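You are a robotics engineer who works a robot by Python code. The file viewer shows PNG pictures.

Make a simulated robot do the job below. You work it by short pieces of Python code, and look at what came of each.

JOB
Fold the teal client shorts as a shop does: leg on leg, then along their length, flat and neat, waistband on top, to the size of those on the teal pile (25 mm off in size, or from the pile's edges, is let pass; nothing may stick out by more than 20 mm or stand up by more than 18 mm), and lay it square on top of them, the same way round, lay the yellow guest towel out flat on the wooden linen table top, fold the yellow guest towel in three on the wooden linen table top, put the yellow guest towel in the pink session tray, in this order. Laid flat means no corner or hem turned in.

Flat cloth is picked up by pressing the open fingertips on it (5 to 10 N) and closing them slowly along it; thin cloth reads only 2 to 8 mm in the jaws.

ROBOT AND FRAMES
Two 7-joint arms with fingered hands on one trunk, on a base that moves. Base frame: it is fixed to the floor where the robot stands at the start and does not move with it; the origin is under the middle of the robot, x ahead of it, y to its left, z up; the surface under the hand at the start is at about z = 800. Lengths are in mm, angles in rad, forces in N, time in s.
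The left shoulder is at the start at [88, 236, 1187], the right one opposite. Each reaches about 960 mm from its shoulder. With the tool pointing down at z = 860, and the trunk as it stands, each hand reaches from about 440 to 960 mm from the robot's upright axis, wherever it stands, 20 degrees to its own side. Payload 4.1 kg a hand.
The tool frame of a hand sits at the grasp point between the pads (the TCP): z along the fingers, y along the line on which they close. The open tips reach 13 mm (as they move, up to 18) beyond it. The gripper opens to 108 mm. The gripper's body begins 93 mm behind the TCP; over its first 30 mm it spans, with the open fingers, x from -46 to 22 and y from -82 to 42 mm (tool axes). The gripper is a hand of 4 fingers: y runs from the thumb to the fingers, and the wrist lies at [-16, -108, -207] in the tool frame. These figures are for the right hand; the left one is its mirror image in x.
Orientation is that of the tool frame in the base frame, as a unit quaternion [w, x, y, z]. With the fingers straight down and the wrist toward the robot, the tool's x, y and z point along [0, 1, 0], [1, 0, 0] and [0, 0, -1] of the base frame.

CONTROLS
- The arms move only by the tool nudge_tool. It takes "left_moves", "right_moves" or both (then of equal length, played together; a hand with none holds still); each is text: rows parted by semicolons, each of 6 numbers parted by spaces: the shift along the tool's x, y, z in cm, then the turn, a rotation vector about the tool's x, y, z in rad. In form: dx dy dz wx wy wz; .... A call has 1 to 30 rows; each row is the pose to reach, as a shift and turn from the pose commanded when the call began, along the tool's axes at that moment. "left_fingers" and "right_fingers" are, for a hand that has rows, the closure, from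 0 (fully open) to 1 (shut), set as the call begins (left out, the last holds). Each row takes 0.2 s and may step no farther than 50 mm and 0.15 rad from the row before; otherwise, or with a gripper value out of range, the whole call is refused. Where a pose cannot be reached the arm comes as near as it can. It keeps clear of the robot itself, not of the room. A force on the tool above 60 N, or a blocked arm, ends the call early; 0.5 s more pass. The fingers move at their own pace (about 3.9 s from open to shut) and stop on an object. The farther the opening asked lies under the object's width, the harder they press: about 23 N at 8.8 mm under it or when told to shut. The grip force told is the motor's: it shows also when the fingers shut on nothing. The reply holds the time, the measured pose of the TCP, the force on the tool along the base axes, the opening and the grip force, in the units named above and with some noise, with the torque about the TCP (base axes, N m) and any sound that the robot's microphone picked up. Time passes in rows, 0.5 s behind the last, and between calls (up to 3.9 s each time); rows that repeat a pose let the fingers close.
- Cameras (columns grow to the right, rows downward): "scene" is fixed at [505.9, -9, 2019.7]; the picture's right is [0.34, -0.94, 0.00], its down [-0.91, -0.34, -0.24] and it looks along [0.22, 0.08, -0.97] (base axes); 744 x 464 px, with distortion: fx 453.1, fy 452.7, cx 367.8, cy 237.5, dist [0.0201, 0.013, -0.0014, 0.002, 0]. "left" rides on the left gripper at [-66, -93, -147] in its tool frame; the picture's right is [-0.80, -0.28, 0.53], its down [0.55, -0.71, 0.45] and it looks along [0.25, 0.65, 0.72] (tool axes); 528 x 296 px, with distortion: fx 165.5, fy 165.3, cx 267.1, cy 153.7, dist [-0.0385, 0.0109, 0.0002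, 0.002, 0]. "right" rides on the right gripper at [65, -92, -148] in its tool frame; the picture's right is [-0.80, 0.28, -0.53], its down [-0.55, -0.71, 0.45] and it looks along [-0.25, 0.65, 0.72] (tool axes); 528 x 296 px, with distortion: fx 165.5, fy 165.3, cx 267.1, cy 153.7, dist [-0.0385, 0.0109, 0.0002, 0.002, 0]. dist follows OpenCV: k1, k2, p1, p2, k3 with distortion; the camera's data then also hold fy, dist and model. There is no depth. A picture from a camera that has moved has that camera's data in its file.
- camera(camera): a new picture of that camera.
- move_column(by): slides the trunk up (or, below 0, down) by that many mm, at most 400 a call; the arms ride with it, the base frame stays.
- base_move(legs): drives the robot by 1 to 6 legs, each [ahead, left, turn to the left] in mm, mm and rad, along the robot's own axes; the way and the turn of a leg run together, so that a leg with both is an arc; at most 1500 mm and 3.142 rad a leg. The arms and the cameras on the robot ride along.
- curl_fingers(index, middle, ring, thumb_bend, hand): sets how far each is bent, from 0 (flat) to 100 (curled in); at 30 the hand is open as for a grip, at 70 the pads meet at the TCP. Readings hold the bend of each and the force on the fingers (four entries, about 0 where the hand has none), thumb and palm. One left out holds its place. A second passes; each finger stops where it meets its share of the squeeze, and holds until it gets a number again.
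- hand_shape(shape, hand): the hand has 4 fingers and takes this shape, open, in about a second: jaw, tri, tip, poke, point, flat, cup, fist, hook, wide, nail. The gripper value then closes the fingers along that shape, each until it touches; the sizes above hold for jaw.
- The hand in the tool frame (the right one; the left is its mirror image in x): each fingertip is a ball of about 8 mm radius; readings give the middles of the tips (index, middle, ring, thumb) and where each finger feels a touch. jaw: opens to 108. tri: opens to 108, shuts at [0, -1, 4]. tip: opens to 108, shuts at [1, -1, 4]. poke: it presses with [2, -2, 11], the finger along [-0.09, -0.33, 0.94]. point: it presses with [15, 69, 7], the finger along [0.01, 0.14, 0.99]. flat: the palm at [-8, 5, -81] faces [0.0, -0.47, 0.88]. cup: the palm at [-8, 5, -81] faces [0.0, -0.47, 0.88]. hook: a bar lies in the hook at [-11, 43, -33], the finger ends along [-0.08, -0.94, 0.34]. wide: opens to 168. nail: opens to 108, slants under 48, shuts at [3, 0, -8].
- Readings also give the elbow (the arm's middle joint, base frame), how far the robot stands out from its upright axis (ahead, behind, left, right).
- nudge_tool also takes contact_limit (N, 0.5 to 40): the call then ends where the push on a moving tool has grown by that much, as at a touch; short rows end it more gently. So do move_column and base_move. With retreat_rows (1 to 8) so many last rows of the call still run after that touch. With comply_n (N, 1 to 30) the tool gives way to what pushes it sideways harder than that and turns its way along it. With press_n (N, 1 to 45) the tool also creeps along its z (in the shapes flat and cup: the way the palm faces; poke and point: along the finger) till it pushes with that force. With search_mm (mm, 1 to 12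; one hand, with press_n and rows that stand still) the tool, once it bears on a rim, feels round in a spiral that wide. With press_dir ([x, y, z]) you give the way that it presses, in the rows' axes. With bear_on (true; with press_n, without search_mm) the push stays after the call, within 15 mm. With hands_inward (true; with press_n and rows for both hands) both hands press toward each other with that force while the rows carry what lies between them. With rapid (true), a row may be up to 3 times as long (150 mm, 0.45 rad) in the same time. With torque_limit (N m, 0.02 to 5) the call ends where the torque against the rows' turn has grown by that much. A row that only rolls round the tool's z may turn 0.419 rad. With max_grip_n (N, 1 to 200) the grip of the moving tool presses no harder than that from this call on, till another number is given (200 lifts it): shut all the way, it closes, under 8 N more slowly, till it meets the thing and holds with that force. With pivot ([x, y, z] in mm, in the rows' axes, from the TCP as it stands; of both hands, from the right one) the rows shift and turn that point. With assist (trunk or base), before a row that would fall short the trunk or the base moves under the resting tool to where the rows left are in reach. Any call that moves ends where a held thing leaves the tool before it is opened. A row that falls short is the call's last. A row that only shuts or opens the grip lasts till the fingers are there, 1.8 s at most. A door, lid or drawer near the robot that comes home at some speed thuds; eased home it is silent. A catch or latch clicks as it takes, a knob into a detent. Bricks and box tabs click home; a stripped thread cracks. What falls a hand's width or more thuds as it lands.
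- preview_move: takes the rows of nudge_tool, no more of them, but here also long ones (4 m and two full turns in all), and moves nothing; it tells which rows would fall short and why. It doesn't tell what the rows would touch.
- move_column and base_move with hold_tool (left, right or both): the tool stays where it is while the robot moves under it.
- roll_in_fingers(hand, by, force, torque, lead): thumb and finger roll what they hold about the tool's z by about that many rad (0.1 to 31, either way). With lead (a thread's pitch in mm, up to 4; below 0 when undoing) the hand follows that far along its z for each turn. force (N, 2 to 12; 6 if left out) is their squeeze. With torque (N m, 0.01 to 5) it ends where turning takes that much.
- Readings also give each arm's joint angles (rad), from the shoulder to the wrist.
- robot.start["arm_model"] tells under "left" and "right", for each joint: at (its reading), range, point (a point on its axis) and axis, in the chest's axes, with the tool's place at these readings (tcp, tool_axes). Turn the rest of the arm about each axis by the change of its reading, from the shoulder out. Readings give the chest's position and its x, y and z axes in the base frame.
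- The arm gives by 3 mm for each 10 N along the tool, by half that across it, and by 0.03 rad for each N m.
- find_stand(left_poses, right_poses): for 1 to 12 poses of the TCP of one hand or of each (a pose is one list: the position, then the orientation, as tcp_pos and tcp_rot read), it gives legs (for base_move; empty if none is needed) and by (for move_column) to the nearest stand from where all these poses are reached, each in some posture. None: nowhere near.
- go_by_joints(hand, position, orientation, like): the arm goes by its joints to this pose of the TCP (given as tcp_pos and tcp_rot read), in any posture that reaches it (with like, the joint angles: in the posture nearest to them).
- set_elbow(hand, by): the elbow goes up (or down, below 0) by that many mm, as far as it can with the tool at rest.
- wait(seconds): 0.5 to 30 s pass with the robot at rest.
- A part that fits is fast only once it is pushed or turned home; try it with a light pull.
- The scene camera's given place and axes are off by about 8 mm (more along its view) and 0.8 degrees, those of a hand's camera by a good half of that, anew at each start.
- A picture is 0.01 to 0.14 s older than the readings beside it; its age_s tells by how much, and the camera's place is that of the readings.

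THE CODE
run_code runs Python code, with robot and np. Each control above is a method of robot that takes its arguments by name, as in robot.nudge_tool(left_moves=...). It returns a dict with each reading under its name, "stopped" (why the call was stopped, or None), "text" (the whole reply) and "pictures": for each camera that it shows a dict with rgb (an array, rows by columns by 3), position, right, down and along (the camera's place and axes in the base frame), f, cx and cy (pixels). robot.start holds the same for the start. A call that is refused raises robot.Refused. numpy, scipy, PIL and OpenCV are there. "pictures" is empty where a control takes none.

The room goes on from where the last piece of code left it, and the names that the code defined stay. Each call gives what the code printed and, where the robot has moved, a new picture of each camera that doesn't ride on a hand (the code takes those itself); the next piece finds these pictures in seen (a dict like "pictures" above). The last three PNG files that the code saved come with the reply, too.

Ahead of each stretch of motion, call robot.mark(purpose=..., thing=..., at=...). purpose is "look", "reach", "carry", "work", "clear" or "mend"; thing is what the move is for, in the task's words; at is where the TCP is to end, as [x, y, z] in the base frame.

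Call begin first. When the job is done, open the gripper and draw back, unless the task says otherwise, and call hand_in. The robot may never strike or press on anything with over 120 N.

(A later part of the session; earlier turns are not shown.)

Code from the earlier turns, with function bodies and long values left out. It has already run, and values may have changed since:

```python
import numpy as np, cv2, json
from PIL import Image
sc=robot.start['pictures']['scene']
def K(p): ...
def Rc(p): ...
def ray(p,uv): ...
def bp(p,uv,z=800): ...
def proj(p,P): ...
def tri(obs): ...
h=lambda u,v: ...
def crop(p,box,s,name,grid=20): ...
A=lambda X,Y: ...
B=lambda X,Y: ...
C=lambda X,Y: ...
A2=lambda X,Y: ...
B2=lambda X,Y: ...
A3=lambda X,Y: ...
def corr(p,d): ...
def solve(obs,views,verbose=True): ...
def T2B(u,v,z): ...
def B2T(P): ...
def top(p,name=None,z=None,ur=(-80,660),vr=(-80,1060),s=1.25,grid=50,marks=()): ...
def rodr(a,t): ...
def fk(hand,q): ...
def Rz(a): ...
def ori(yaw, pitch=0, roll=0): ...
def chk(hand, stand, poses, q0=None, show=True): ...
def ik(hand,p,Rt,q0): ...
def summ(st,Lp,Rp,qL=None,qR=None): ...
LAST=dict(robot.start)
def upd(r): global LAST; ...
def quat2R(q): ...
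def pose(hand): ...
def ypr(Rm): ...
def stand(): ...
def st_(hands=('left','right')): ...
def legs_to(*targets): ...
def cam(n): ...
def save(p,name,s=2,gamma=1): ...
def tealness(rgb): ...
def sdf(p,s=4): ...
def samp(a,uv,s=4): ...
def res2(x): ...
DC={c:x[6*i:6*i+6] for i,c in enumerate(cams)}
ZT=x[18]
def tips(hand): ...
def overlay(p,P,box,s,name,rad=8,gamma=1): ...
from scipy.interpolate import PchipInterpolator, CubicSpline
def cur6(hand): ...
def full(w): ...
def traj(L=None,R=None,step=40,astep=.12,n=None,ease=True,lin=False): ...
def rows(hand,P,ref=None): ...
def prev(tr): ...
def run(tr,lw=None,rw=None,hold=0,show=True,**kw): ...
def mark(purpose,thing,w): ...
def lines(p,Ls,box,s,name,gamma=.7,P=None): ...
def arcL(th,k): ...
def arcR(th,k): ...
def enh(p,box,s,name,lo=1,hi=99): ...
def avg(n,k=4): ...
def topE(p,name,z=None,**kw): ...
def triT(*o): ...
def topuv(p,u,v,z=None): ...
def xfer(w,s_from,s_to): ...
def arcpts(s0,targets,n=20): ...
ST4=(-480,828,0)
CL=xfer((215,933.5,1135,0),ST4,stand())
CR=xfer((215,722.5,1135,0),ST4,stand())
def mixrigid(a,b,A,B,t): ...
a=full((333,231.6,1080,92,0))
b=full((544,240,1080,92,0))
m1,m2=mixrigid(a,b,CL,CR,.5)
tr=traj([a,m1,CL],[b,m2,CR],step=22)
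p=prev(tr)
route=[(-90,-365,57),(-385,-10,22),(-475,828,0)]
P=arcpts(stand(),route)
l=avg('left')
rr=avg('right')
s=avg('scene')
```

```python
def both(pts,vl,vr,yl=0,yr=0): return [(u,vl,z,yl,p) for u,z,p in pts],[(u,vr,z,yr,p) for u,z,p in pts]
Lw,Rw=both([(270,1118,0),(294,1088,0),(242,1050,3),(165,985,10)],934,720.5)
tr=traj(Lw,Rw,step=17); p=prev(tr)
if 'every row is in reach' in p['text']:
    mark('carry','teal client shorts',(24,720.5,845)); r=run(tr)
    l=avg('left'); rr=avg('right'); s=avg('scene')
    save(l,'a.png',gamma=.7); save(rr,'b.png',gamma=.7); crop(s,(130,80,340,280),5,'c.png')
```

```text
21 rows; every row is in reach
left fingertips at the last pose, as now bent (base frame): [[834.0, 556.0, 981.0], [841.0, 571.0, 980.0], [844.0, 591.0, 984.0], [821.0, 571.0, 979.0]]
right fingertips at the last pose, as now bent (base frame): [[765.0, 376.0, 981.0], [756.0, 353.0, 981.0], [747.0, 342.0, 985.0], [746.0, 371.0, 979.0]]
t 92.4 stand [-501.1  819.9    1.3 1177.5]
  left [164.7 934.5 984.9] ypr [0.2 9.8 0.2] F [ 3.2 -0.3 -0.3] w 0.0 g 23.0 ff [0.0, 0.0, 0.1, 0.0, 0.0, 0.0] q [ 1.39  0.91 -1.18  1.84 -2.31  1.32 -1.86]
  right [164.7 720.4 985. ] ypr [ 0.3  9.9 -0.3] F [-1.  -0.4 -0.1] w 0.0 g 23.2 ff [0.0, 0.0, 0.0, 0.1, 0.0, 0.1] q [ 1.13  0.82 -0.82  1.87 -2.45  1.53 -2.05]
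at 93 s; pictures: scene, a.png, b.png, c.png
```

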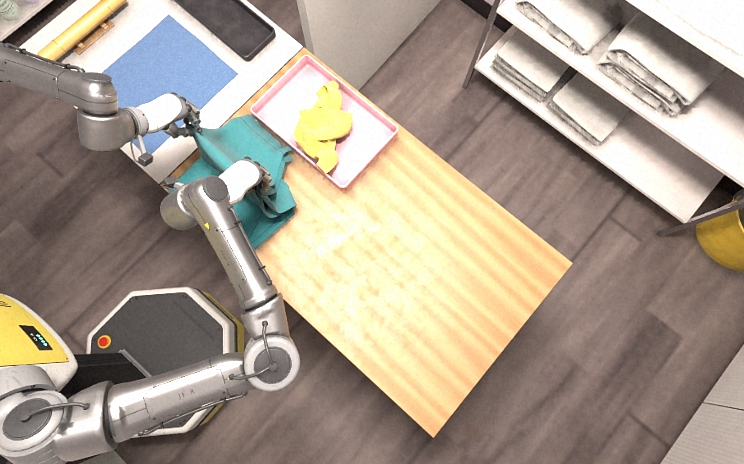

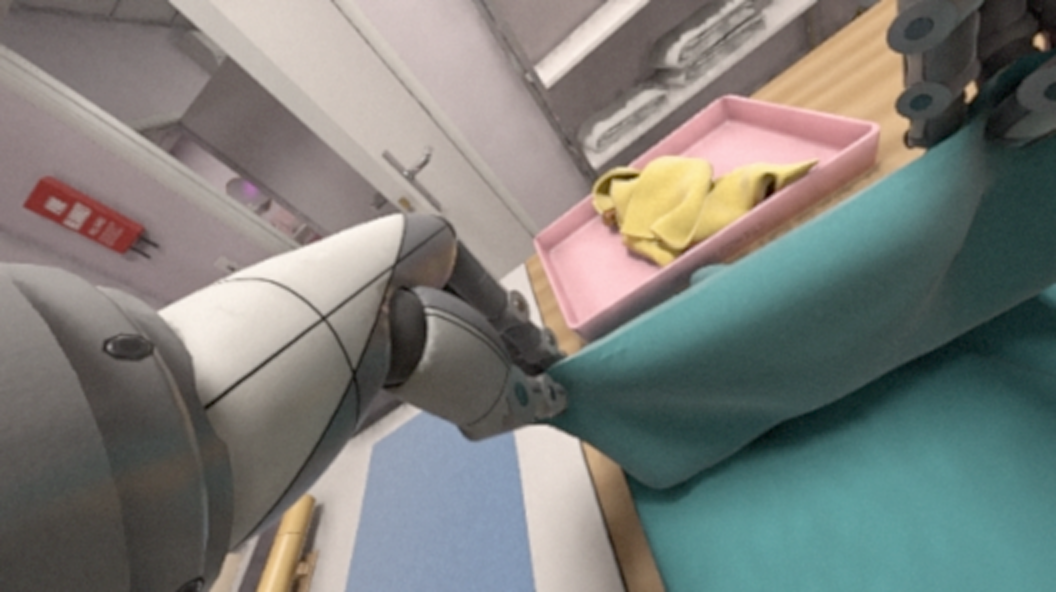

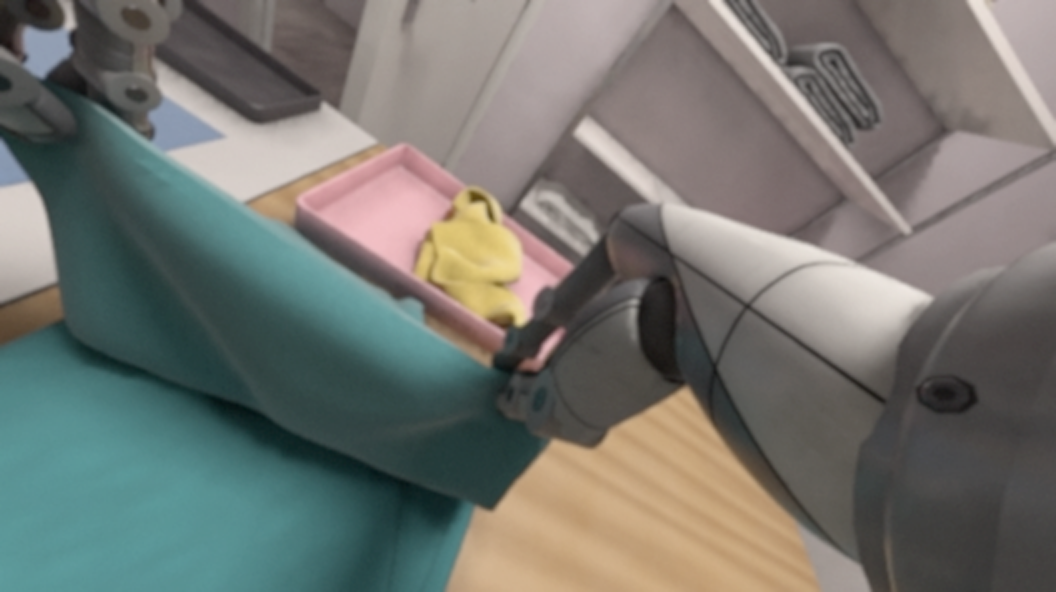

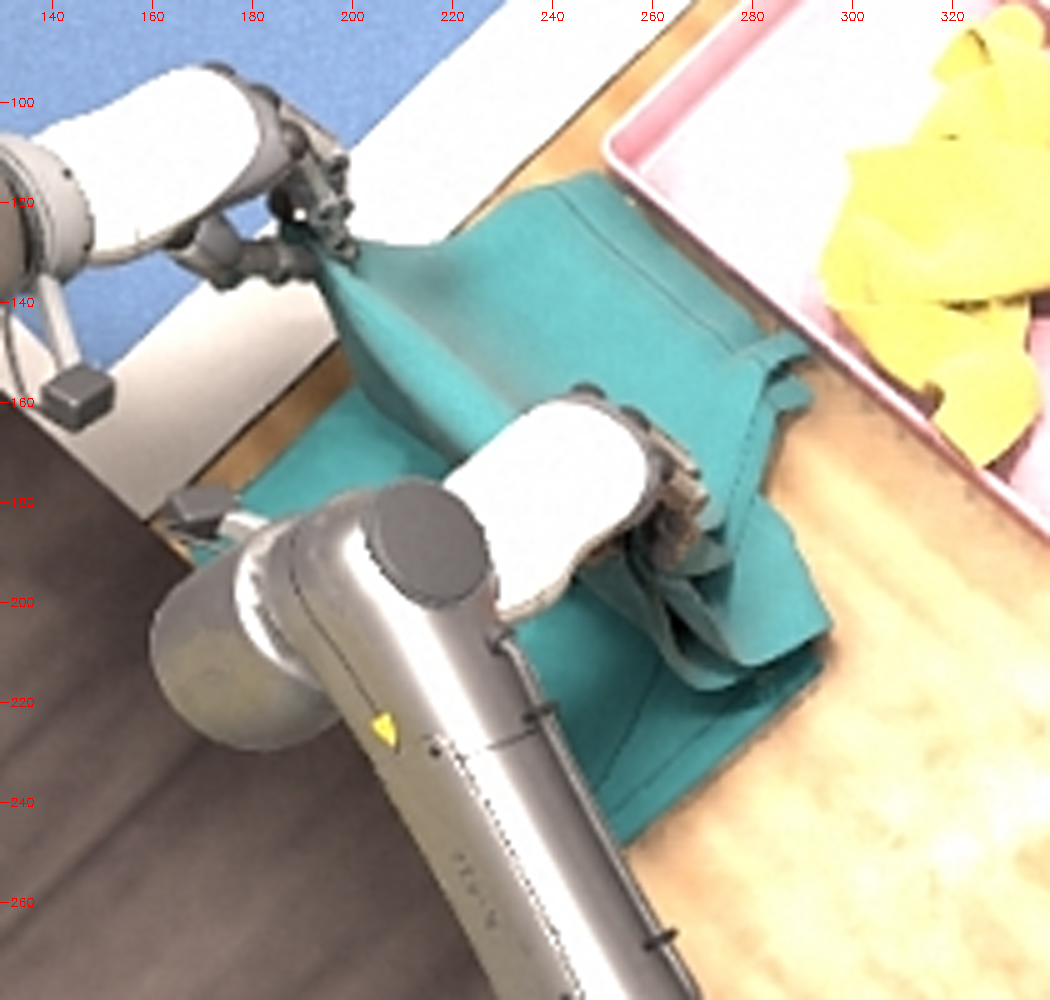

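```python
S0=corr(sc,DC['scene'])
PILE=B2T(bp(S0,[A3(513,140),A3(808,395),A3(752,465),A3(733,520),A3(857,633),A3(866,680),A3(610,915),A3(533,927),A3(130,560),A3(110,537)],ZT+22))[:,:2]; print(PILE.round())
top(s,'a.png',z=830,ur=(-40,360),vr=(620,1020),s=2.5,grid=20,marks=[PILE])
```

```text
[[271. 962.]
 [271. 768.]
 [229. 764.]
 [204. 751.]
 [203. 671.]
 [189. 653.]
 [ 35. 663.]
 [  8. 685.]
 [  7. 943.]
 [  9. 958.]]
at 93 s; pictures: a.png
```

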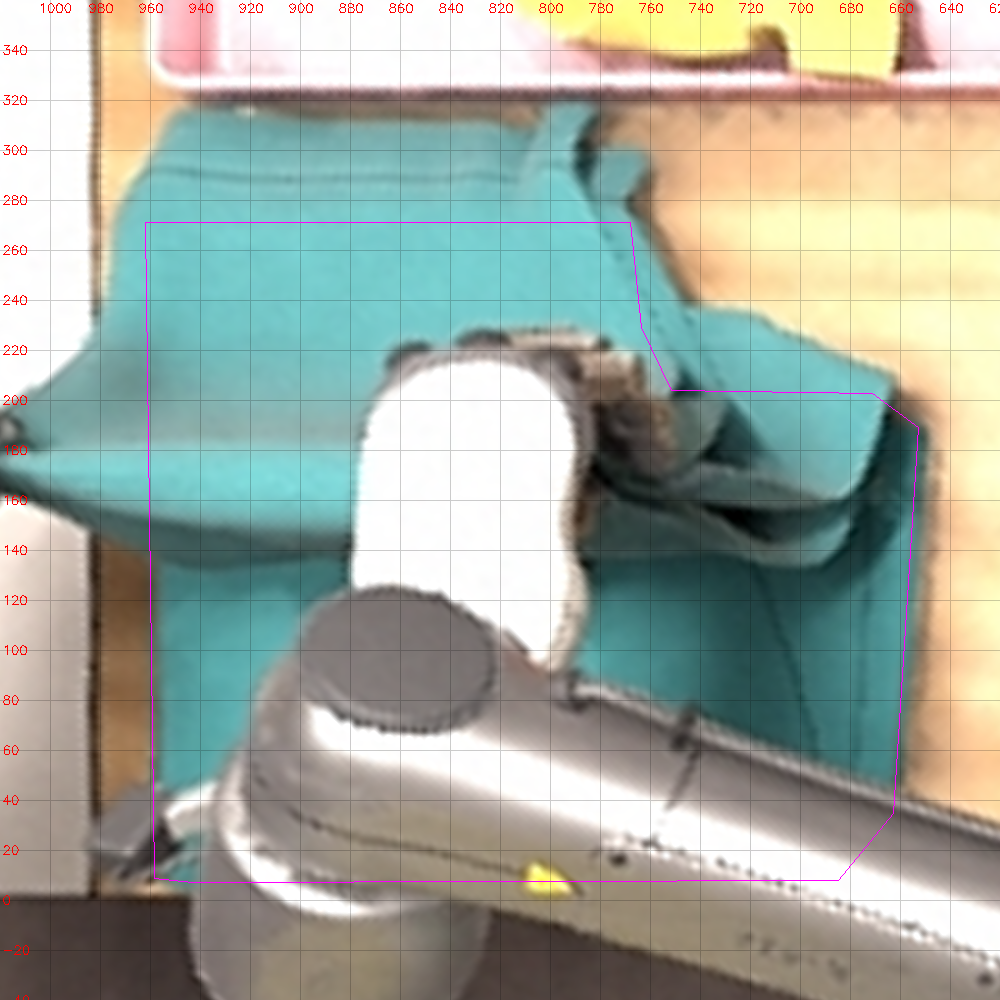

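```python
Lw,Rw=both([(114,983,14),(78,930,21),(52,884,28)],933,719.5)
tr=traj(Lw,Rw,step=15); p=prev(tr)
if 'every row is in reach' in p['text']:
    mark('carry','teal client shorts',(28,720,846)); r=run(tr)
    l=avg('left'); rr=avg('right'); s=avg('scene')
    save(l,'a.png',gamma=.7); save(rr,'b.png',gamma=.7); top(s,'c.png',z=835,ur=(-40,360),vr=(620,1020),s=2.5,grid=20,marks=[PILE])
```

```text
14 rows; every row is in reach
left fingertips at the last pose, as now bent (base frame): [[730.0, 593.0, 881.0], [738.0, 608.0, 881.0], [738.0, 629.0, 883.0], [719.0, 608.0, 874.0]]
right fingertips at the last pose, as now bent (base frame): [[662.0, 415.0, 881.0], [652.0, 392.0, 880.0], [642.0, 381.0, 882.0], [643.0, 410.0, 874.0]]
t 96.1 stand [-501.1  819.9    1.3 1177.4]
  left [ 52.3 932.6 883.9] ypr [-0.4 28.3 -0.1] F [ 0.1  1.1 -2. ] w 0.0 g 22.9 ff [0.0, 0.0, 0.0, 0.1, 0.0, 0.0] q [ 1.71  0.66 -2.01  2.29 -2.86  1.6  -0.81]
  right [ 52.2 720.2 884.4] ypr [-0.4 27.9  0.3] F [-0.2 -1.1 -0.2] w 0.0 g 23.4 ff [0.0, 0.0, 0.1, 0.0, 0.0, 0.0] q [ 1.63  0.7  -1.92  2.3  -2.85  1.66 -0.88]
at 97 s; pictures: scene, a.png, b.png, c.png
```

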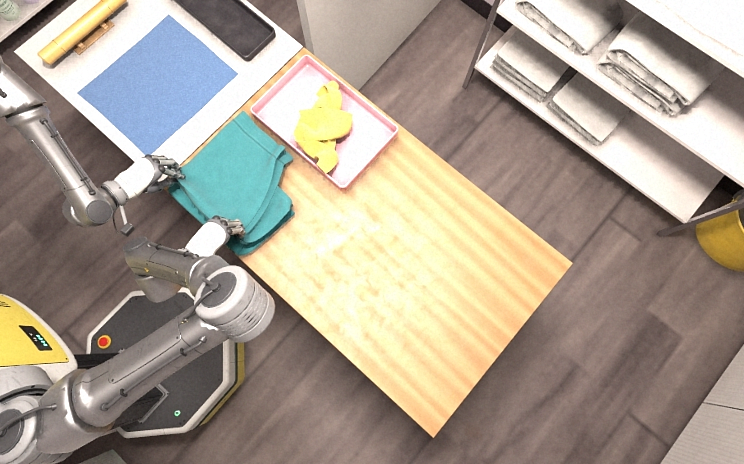

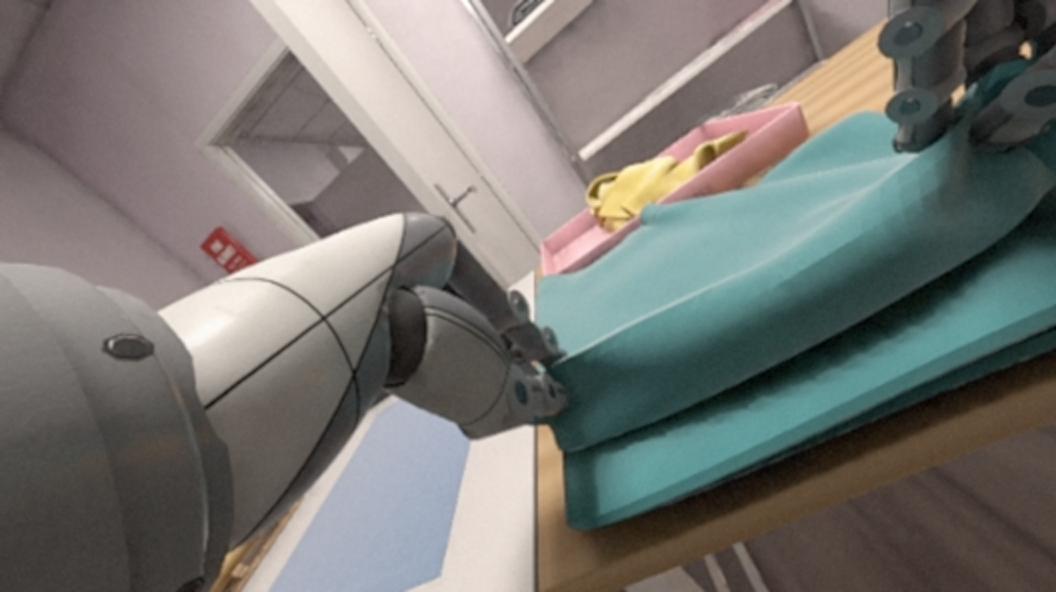

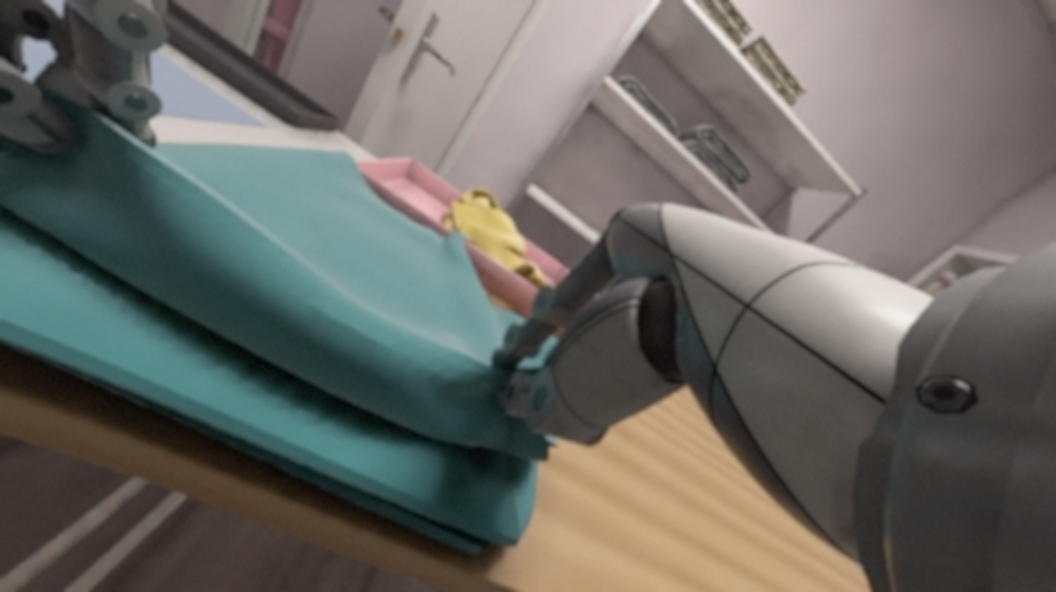

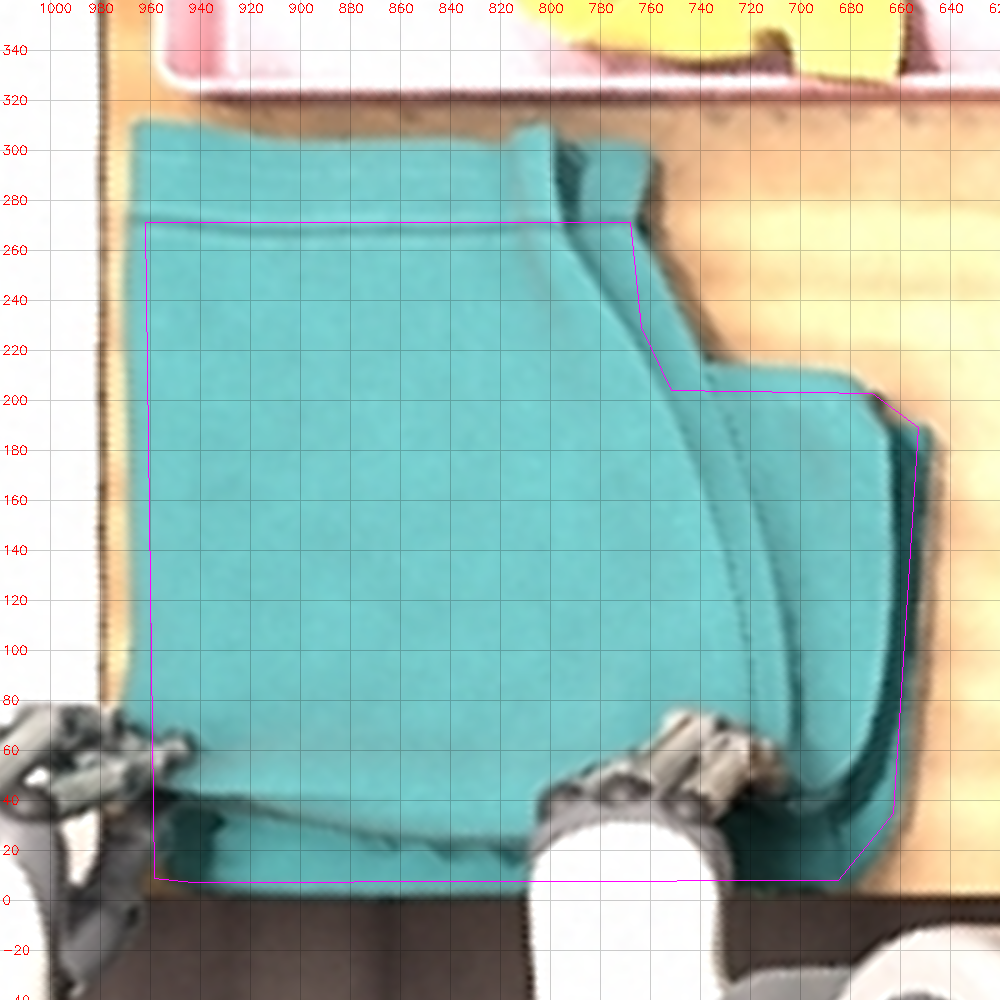

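```python
Lw,Rw=both([(28,874,30),(19,858,31),(18,850,31)],930,717.5)
tr=traj(Lw,Rw,step=10,n=9); p=prev(tr)
if 'every row is in reach' in p['text']:
    mark('carry','teal client shorts',Rw[-1]); r=run(tr)
    l=avg('left'); rr=avg('right'); s=avg('scene')
    save(l,'a.png',gamma=.7); save(rr,'b.png',gamma=.7); top(s,'c.png',z=835,ur=(-40,360),vr=(620,1020),s=2.5,grid=20,marks=[PILE])
```

```text
9 rows; every row is in reach
left fingertips at the last pose, as now bent (base frame): [[697.0, 603.0, 847.0], [706.0, 621.0, 848.0], [705.0, 639.0, 849.0], [686.0, 617.0, 840.0]]
right fingertips at the last pose, as now bent (base frame): [[630.0, 424.0, 847.0], [620.0, 401.0, 846.0], [610.0, 391.0, 848.0], [612.0, 419.0, 840.0]]
t 99.0 stand [-501.1  819.9    1.3 1178.5]
  left [ 17.5 930.  853.4] ypr [ 0.1 31.2  0. ] F [1.8 1.3 7.7] w 0.0 g 23.1 ff [0.0, 0.0, 0.0, 0.0, 0.0, 0.1] q [ 1.74  0.41 -2.2   2.3  -2.86  1.78 -0.53]
  right [ 16.9 717.9 852.8] ypr [ 0.2 31.3  0. ] F [-1.4 -0.8  9.1] w 0.0 g 23.6 ff [0.1, 0.0, 0.0, 0.0, 0.1, 0.1] q [ 1.72  0.44 -2.19  2.31 -2.86  1.81 -0.54]
at 99 s; pictures: scene, a.png, b.png, c.png
```

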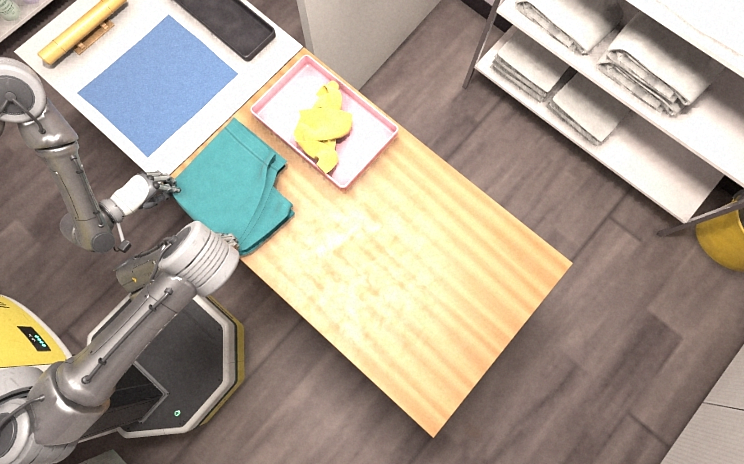

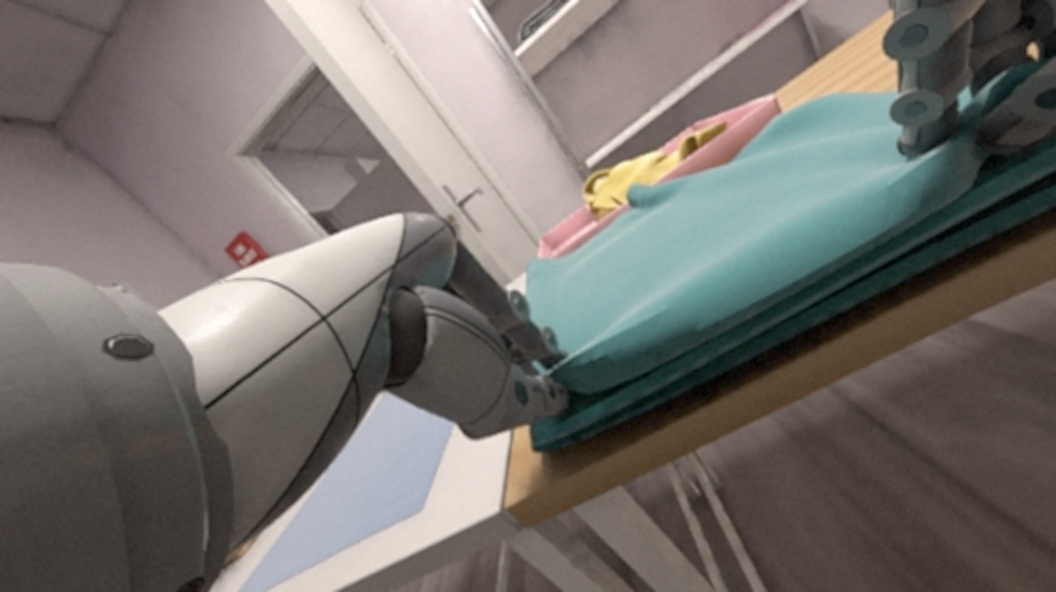

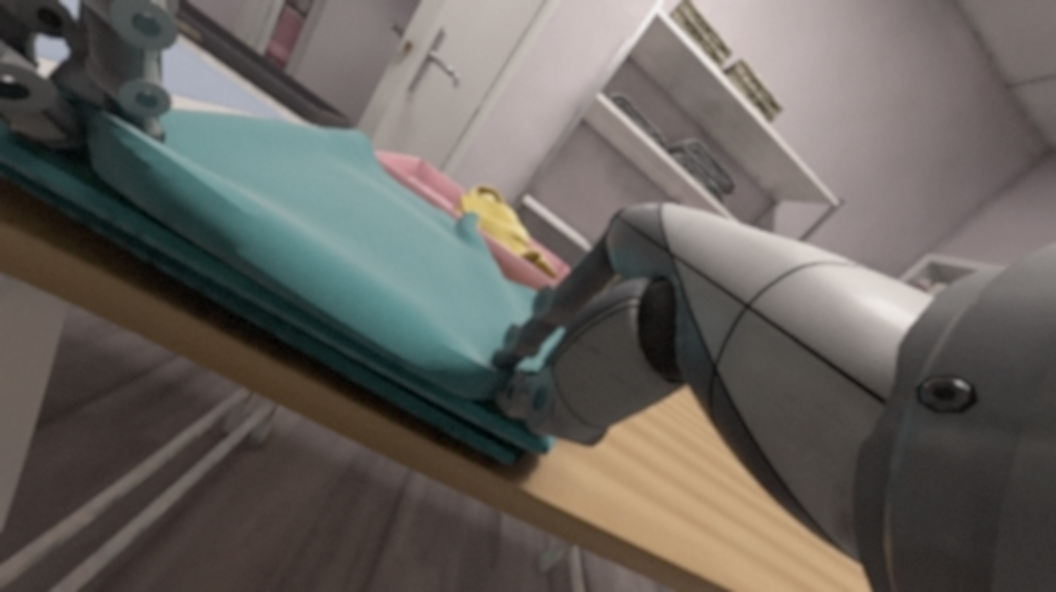

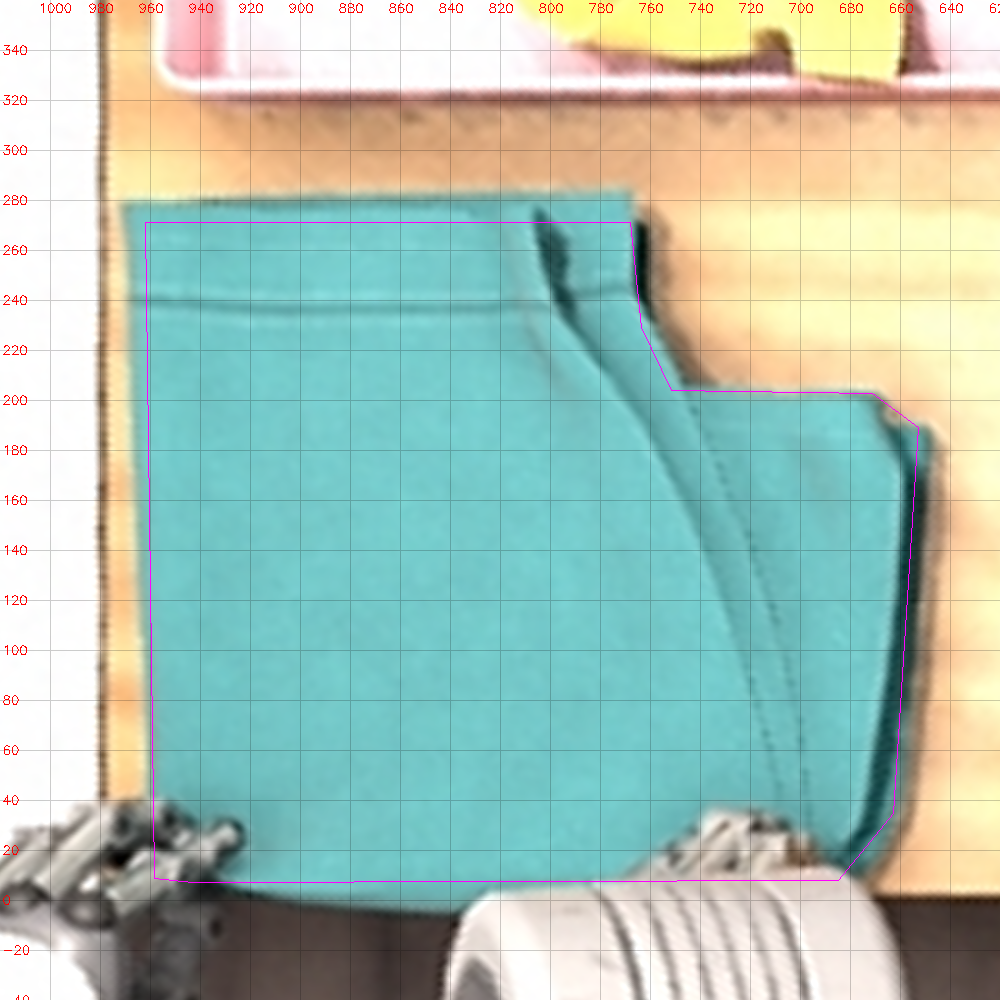

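```python
mark('clear','teal client shorts',(-10,718,900))
Lw,Rw=both([(16,857,30),(12,860,28),(4,872,24),(-2,915,15)],930,717.5)
tr=traj(Lw,Rw,n=14,ease=False)
# slow start so that the fingers are open before the hands rise
t=np.array([.3,.5,.65,.8,1,1.2,1.5,1.9,2.4,3,3.4,3.75,3.95,4]); 
for k,w in (('left',Lw),('right',Rw)):
    W=np.array([cur6(k)]+[full(x) for x in w]); tr[k]=PchipInterpolator(np.arange(5),W)(t)
p=prev(tr)
r=run(tr,lw=55,rw=55)
l=avg('left'); rr=avg('right'); s=avg('scene')
save(l,'a.png',gamma=.7); save(rr,'b.png',gamma=.7); top(s,'c.png',z=840,ur=(-40,360),vr=(620,1020),s=2.5,grid=20,marks=[PILE])
```

```text
14 rows; every row is in reach
left fingertips at the last pose, as now bent (base frame): [[678.0, 610.0, 908.0], [687.0, 628.0, 907.0], [687.0, 646.0, 912.0], [666.0, 625.0, 904.0]]
right fingertips at the last pose, as now bent (base frame): [[612.0, 430.0, 907.0], [601.0, 408.0, 907.0], [592.0, 397.0, 911.0], [592.0, 426.0, 905.0]]
t 102.3 stand [-501.1  819.9    1.3 1178.2]
  left [ -0.8 929.4 911.4] ypr [ 0.2 14.9 -0.1] F [-0.2  0.3 -1. ] w 56.3 g 0.1 ff [0.0, 0.1, 0.0, 0.0, 0.0, 0.0] q [ 1.98  0.62 -2.1   2.36 -2.53  1.35 -0.68]
  right [ -0.  717.7 911.6] ypr [-0.1 15.1  0. ] F [-1.6 -0.8 -0.8] w 55.6 g 0.0 ff [0.1, 0.1, 0.0, 0.1, 0.0, 0.0] q [ 1.95  0.65 -2.08  2.38 -2.52  1.4  -0.69]
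at 102 s; pictures: scene, a.png, b.png, c.png
```

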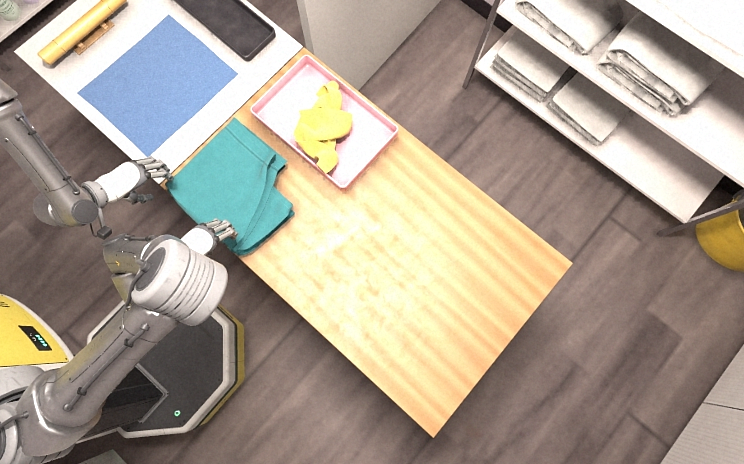

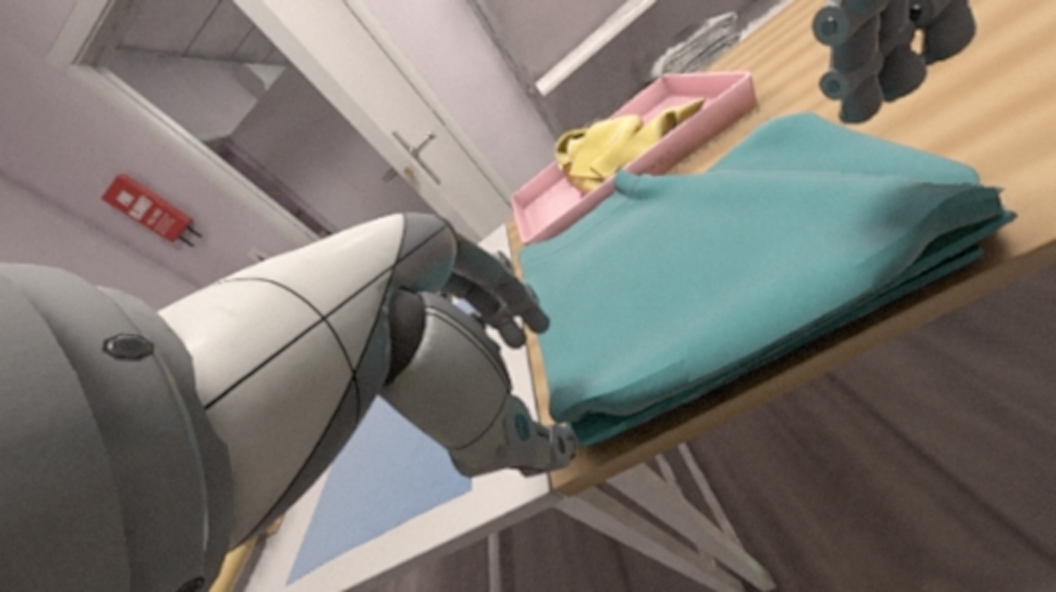

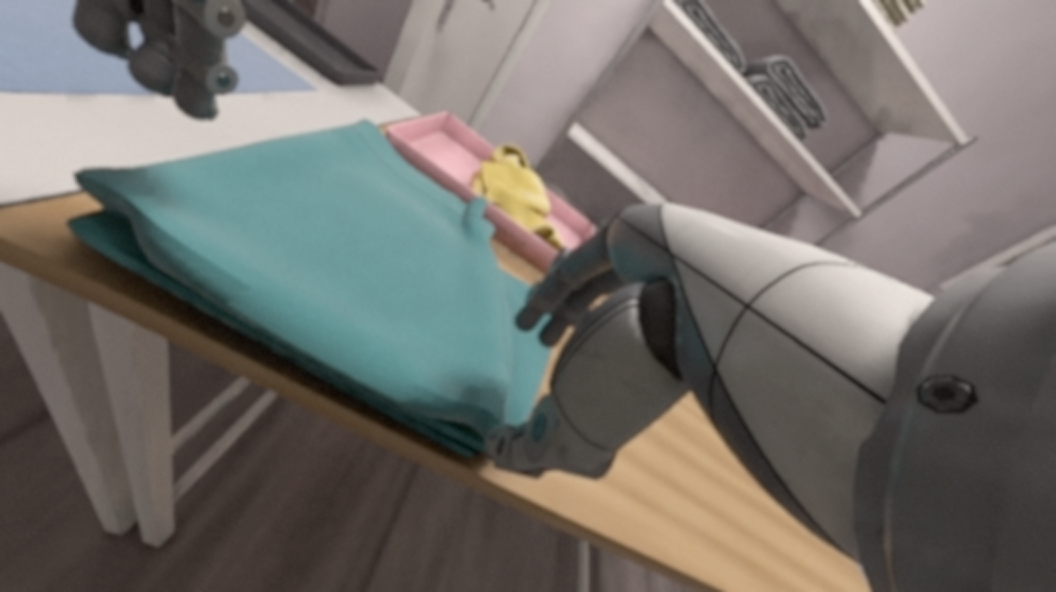

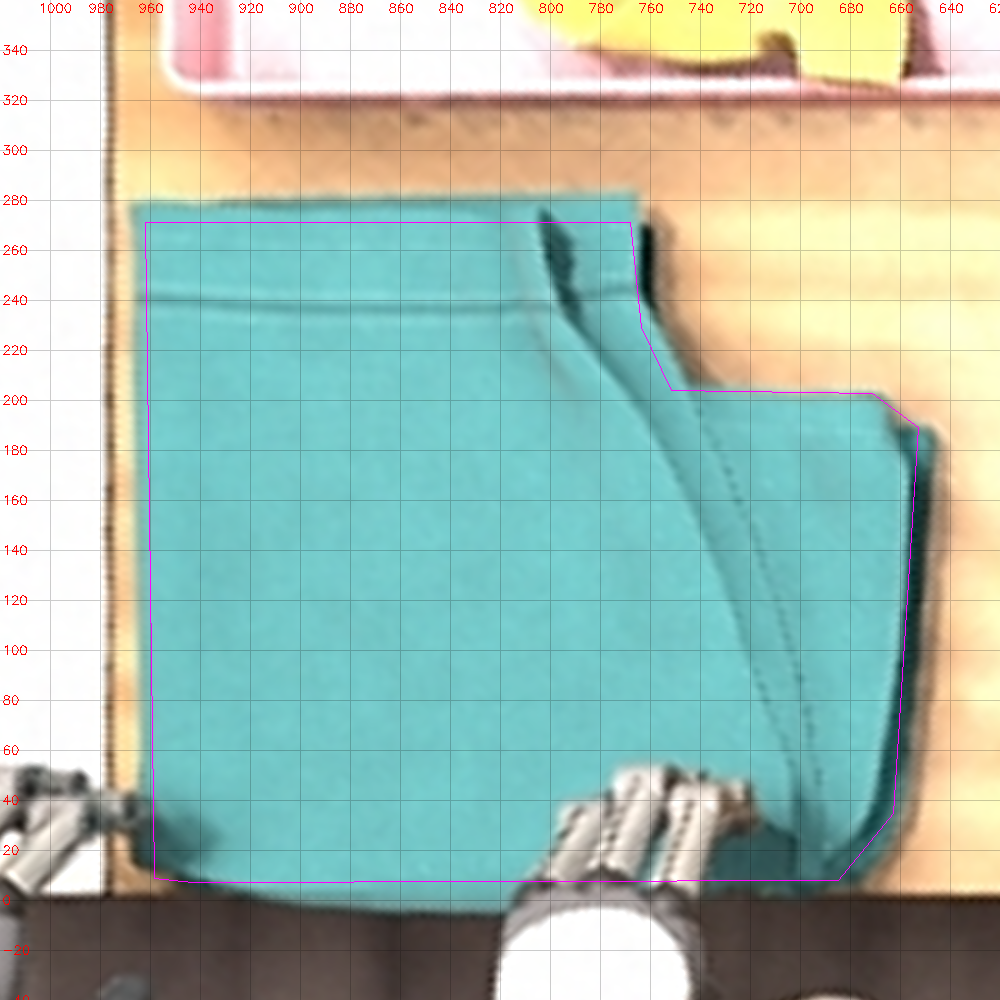

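```python
def zoom(p,box,s,name,gamma=.8,grid=10,sharp=1.0):
    x0,y0,x1,y1=box; a=p['rgb'][y0:y1,x0:x1].astype(np.float32)
    a=cv2.resize(a,None,fx=s,fy=s,interpolation=cv2.INTER_CUBIC); a=a+sharp*(cv2.GaussianBlur(a,(0,0),s*.5)-cv2.GaussianBlur(a,(0,0),s*2.5))
    im=(255*(np.clip(a,0,255)/255.)**gamma).astype(np.uint8).copy()
    for x in range((x0//grid+1)*grid,x1,grid):
        X=int((x-x0+.5)*s); cv2.line(im,(X,0),(X,8),(255,0,0),1); cv2.putText(im,str(x),(X-12,20),0,.4,(255,0,0),1)
    for y in range((y0//grid+1)*grid,y1,grid):
        Y=int((y-y0+.5)*s); cv2.line(im,(0,Y),(8,Y),(255,0,0),1); cv2.putText(im,str(y),(10,Y+4),0,.4,(255,0,0),1)
    Image.fromarray(im).save(name)
zoom(l,(250,40,520,235),5,'a.png'); zoom(rr,(20,45,290,240),5,'b.png'); zoom(s,(215,105,305,260),8,'c.png',gamma=1.3)
```

```text
at 102 s; pictures: a.png, b.png, c.png
```

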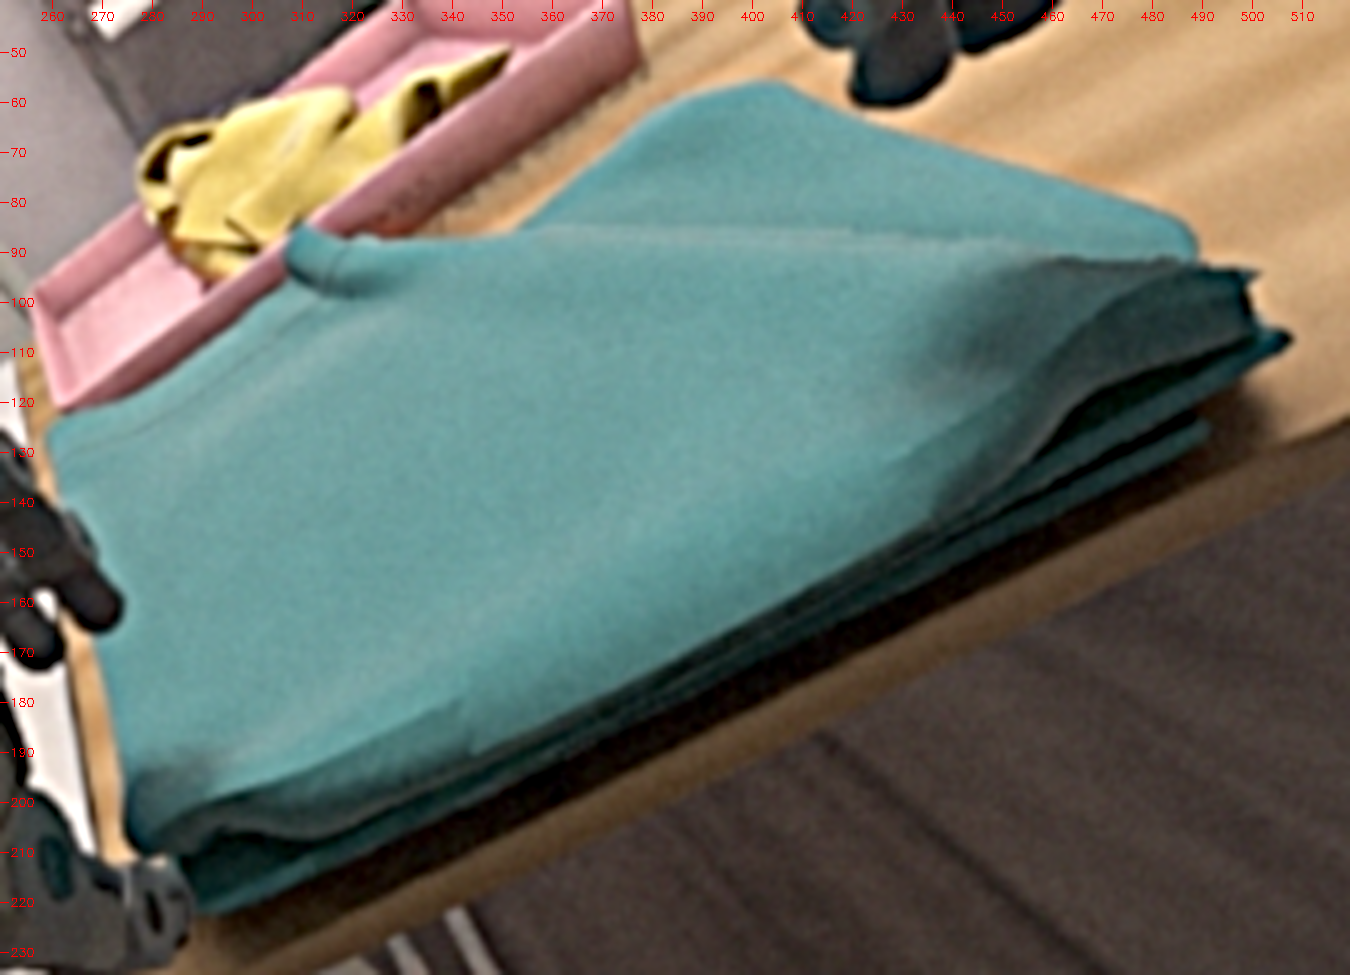

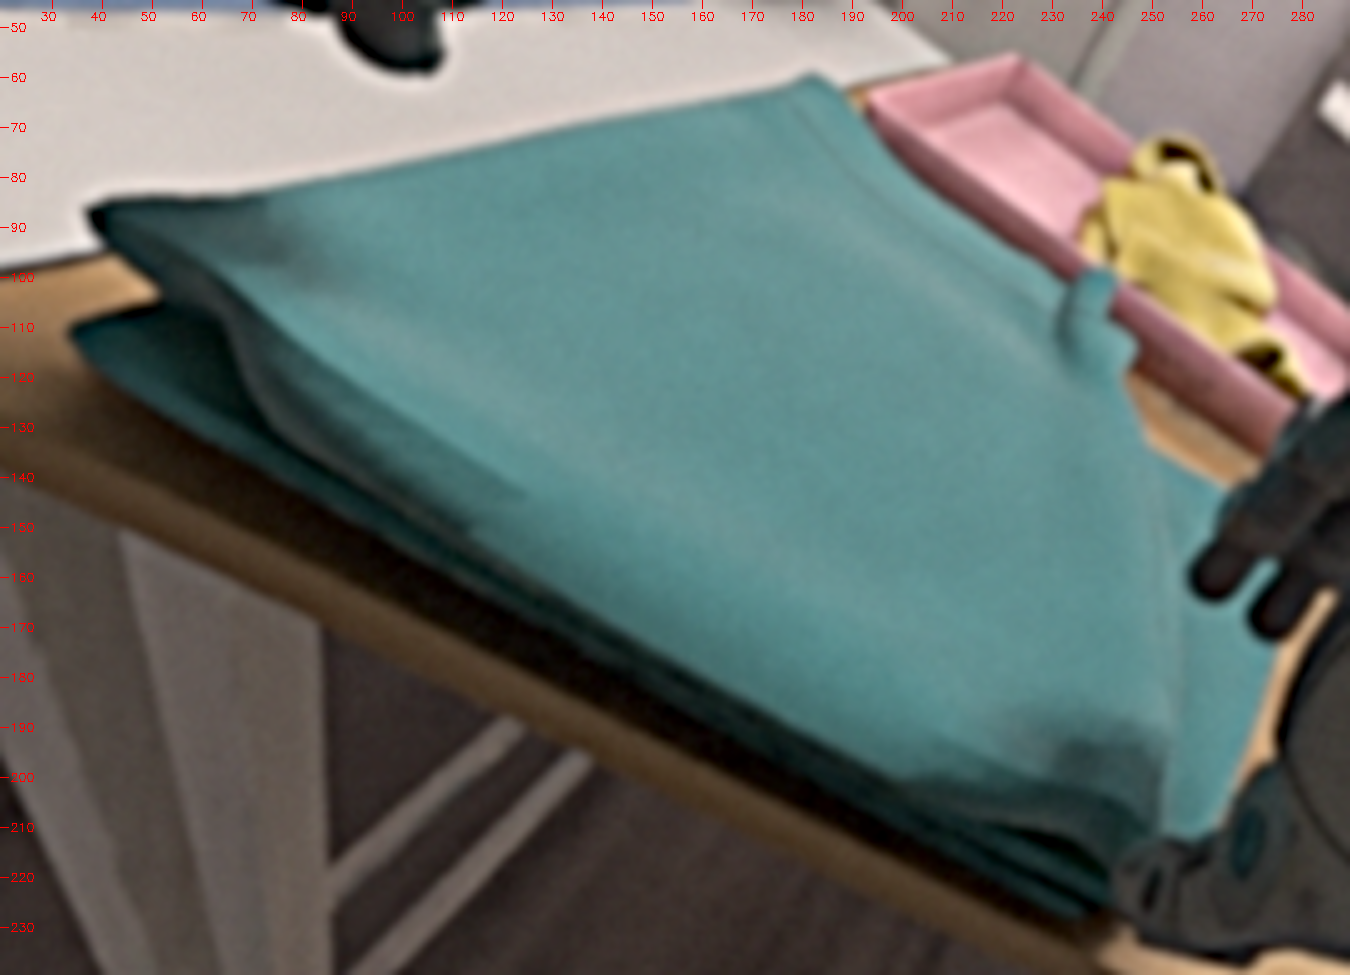

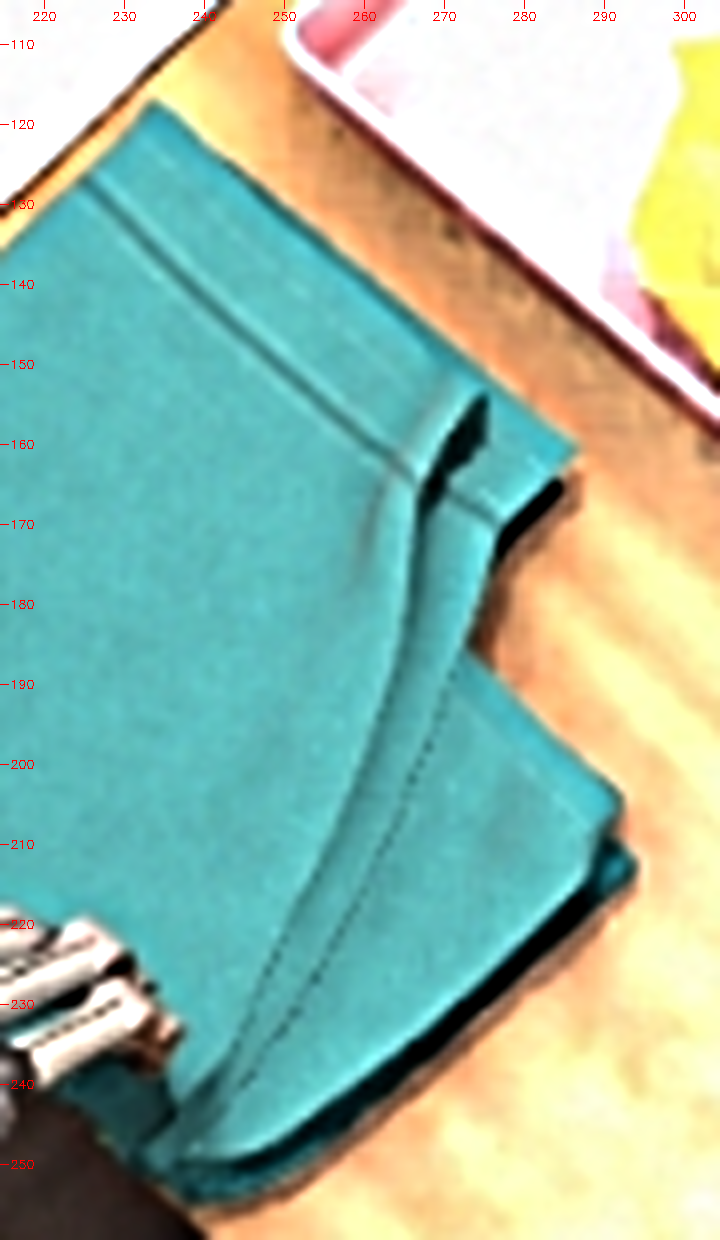

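```python
print('waist left',triT((s,(233.8,117)),(rr,(182.5,59.5)),(l,(259.5,125.5))))
print('hump',triT((s,(275,153.5)),(l,(309,85)),(rr,(240.5,98.5))))
print('under corner',triT((s,(287,160.5)),(rr,(247,114))))
print('near left',triT((rr,(37.5,87)),(l,(279,210))))
print('pile near left',triT((rr,(33.5,111)),(l,(290,222))))
print('hem hump',triT((s,(288,212)),(l,(403,56))))
print('hem hump2',triT((s,(283,196)),(l,(386,59))))
print('near right',triT((s,(236,248)),(l,(500,94))))
print('near right top',triT((rr,(240,202)),(l,(484,92))))
print('hem/waist crossing',triT((s,(273,186)),(l,(354,86))))
print('seam on hump',triT((s,(266.5,165)),(l,(319,89))))
```

```text
waist left (array([275. , 954.3, 859.2]), [[0.4, 0.5], [0.0, -0.1], [-0.6, 0.1]])
hump (array([272.6, 796.6, 866.2]), [[-0.9, -1.1], [0.2, 0.4], [1.1, 1.0]])
under corner (array([284.1, 765.9, 837.7]), [[0.1, 0.1], [-0.1, -0.1]])
near left (array([  8.9, 950.6, 860.8]), [[-1.6, 1.1], [-0.5, -1.1]])
pile near left (array([  3.1, 951.5, 832.9]), [[-1.2, 0.8], [-0.4, -0.8]])
hem hump (array([175.2, 655.3, 848. ]), [[0.1, 1.5], [-2.7, 0.3]])
hem hump2 (array([191. , 683.9, 860.3]), [[0.7, 5.0], [-8.6, 0.8]])
near right (array([ 12.8, 690.2, 846.7]), [[-0.4, 1.6], [-7.4, -0.1]])
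near right top (array([-10.3, 726.8, 885.5]), [[-0.1, 0.2], [-0.2, -0.2]])
hem/waist crossing (array([202. , 738.1, 839.3]), [[0.5, 1.8], [-2.8, 0.1]])
seam on hump (array([233.6, 788.9, 861.7]), [[-0.0, -0.1], [0.1, -0.0]])
at 102 s; pictures: none, as the robot has not moved
```

```python
mark('work','teal client shorts',(224,941,850))
tr=traj(L=[(110,936,915,0,6),(215,941,890,0,1.5),(224,941,856,0,1.5)],step=35); p=prev(tr)
r=run(tr)
r=upd(robot.nudge_tool(left_moves=';'.join(['0 0 0 0 0 0']*6),press_n=12)); st_(('left',)); print(B2T(tips('left')).round(1))
rr=avg('right'); zoom(rr,(100,30,290,150),6,'a.png')
r=run(traj(L=[(215,941,872,0,1.5),(190,941,886,0,1.5)],step=20))
l=avg('left'); rr=avg('right'); s=avg('scene')
zoom(rr,(100,30,290,150),6,'b.png'); save(l,'c.png',gamma=.7)
```

```text
10 rows; every row is in reach
left fingertips at the last pose, as now bent (base frame): [[920.0, 531.0, 852.0], [928.0, 549.0, 852.0], [934.0, 566.0, 856.0], [858.0, 568.0, 851.0]]
t 104.7 stand [-501.1  819.9    1.3 1177.9]
  left [224.2 940.6 855.1] ypr [-0.3  1.3  0.1] F [0.8 2.1 0.3] w 56.3 g 0.2 ff [0.1, 0.0, 0.0, 0.1, 0.0, 0.0] q [ 1.81  0.61 -2.18  1.39 -1.92  0.57 -1.65]
t 106.5 stand [-501.1  819.9    1.3 1177.9]
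  left [224.6 940.1 848.2] ypr [-0.2  1.7 -0. ] F [-2.7  2.5 13. ] w 54.9 g 0.0 ff [0.1, 0.0, 0.0, 0.1, 0.0, 0.0] q [ 1.8   0.6  -2.18  1.38 -1.94  0.57 -1.62]
[[258.3 931.6 843.9]
 [259.8 950.  845.6]
 [260.5 968.4 849. ]
 [187.3 943.3 844.1]]
t 107.8 stand [-501.1  819.9    1.3 1177.8]
  left [190.  941.6 881.2] ypr [-0.3  1.5  0.1] F [ 0.6  1.5 -2.3] w 54.2 g 0.0 ff [0.1, 0.1, 0.0, 0.1, 0.0, 0.1] q [ 1.88  0.67 -2.17  1.56 -1.99  0.63 -1.53]
at 108 s; pictures: scene, a.png, b.png, c.png
```

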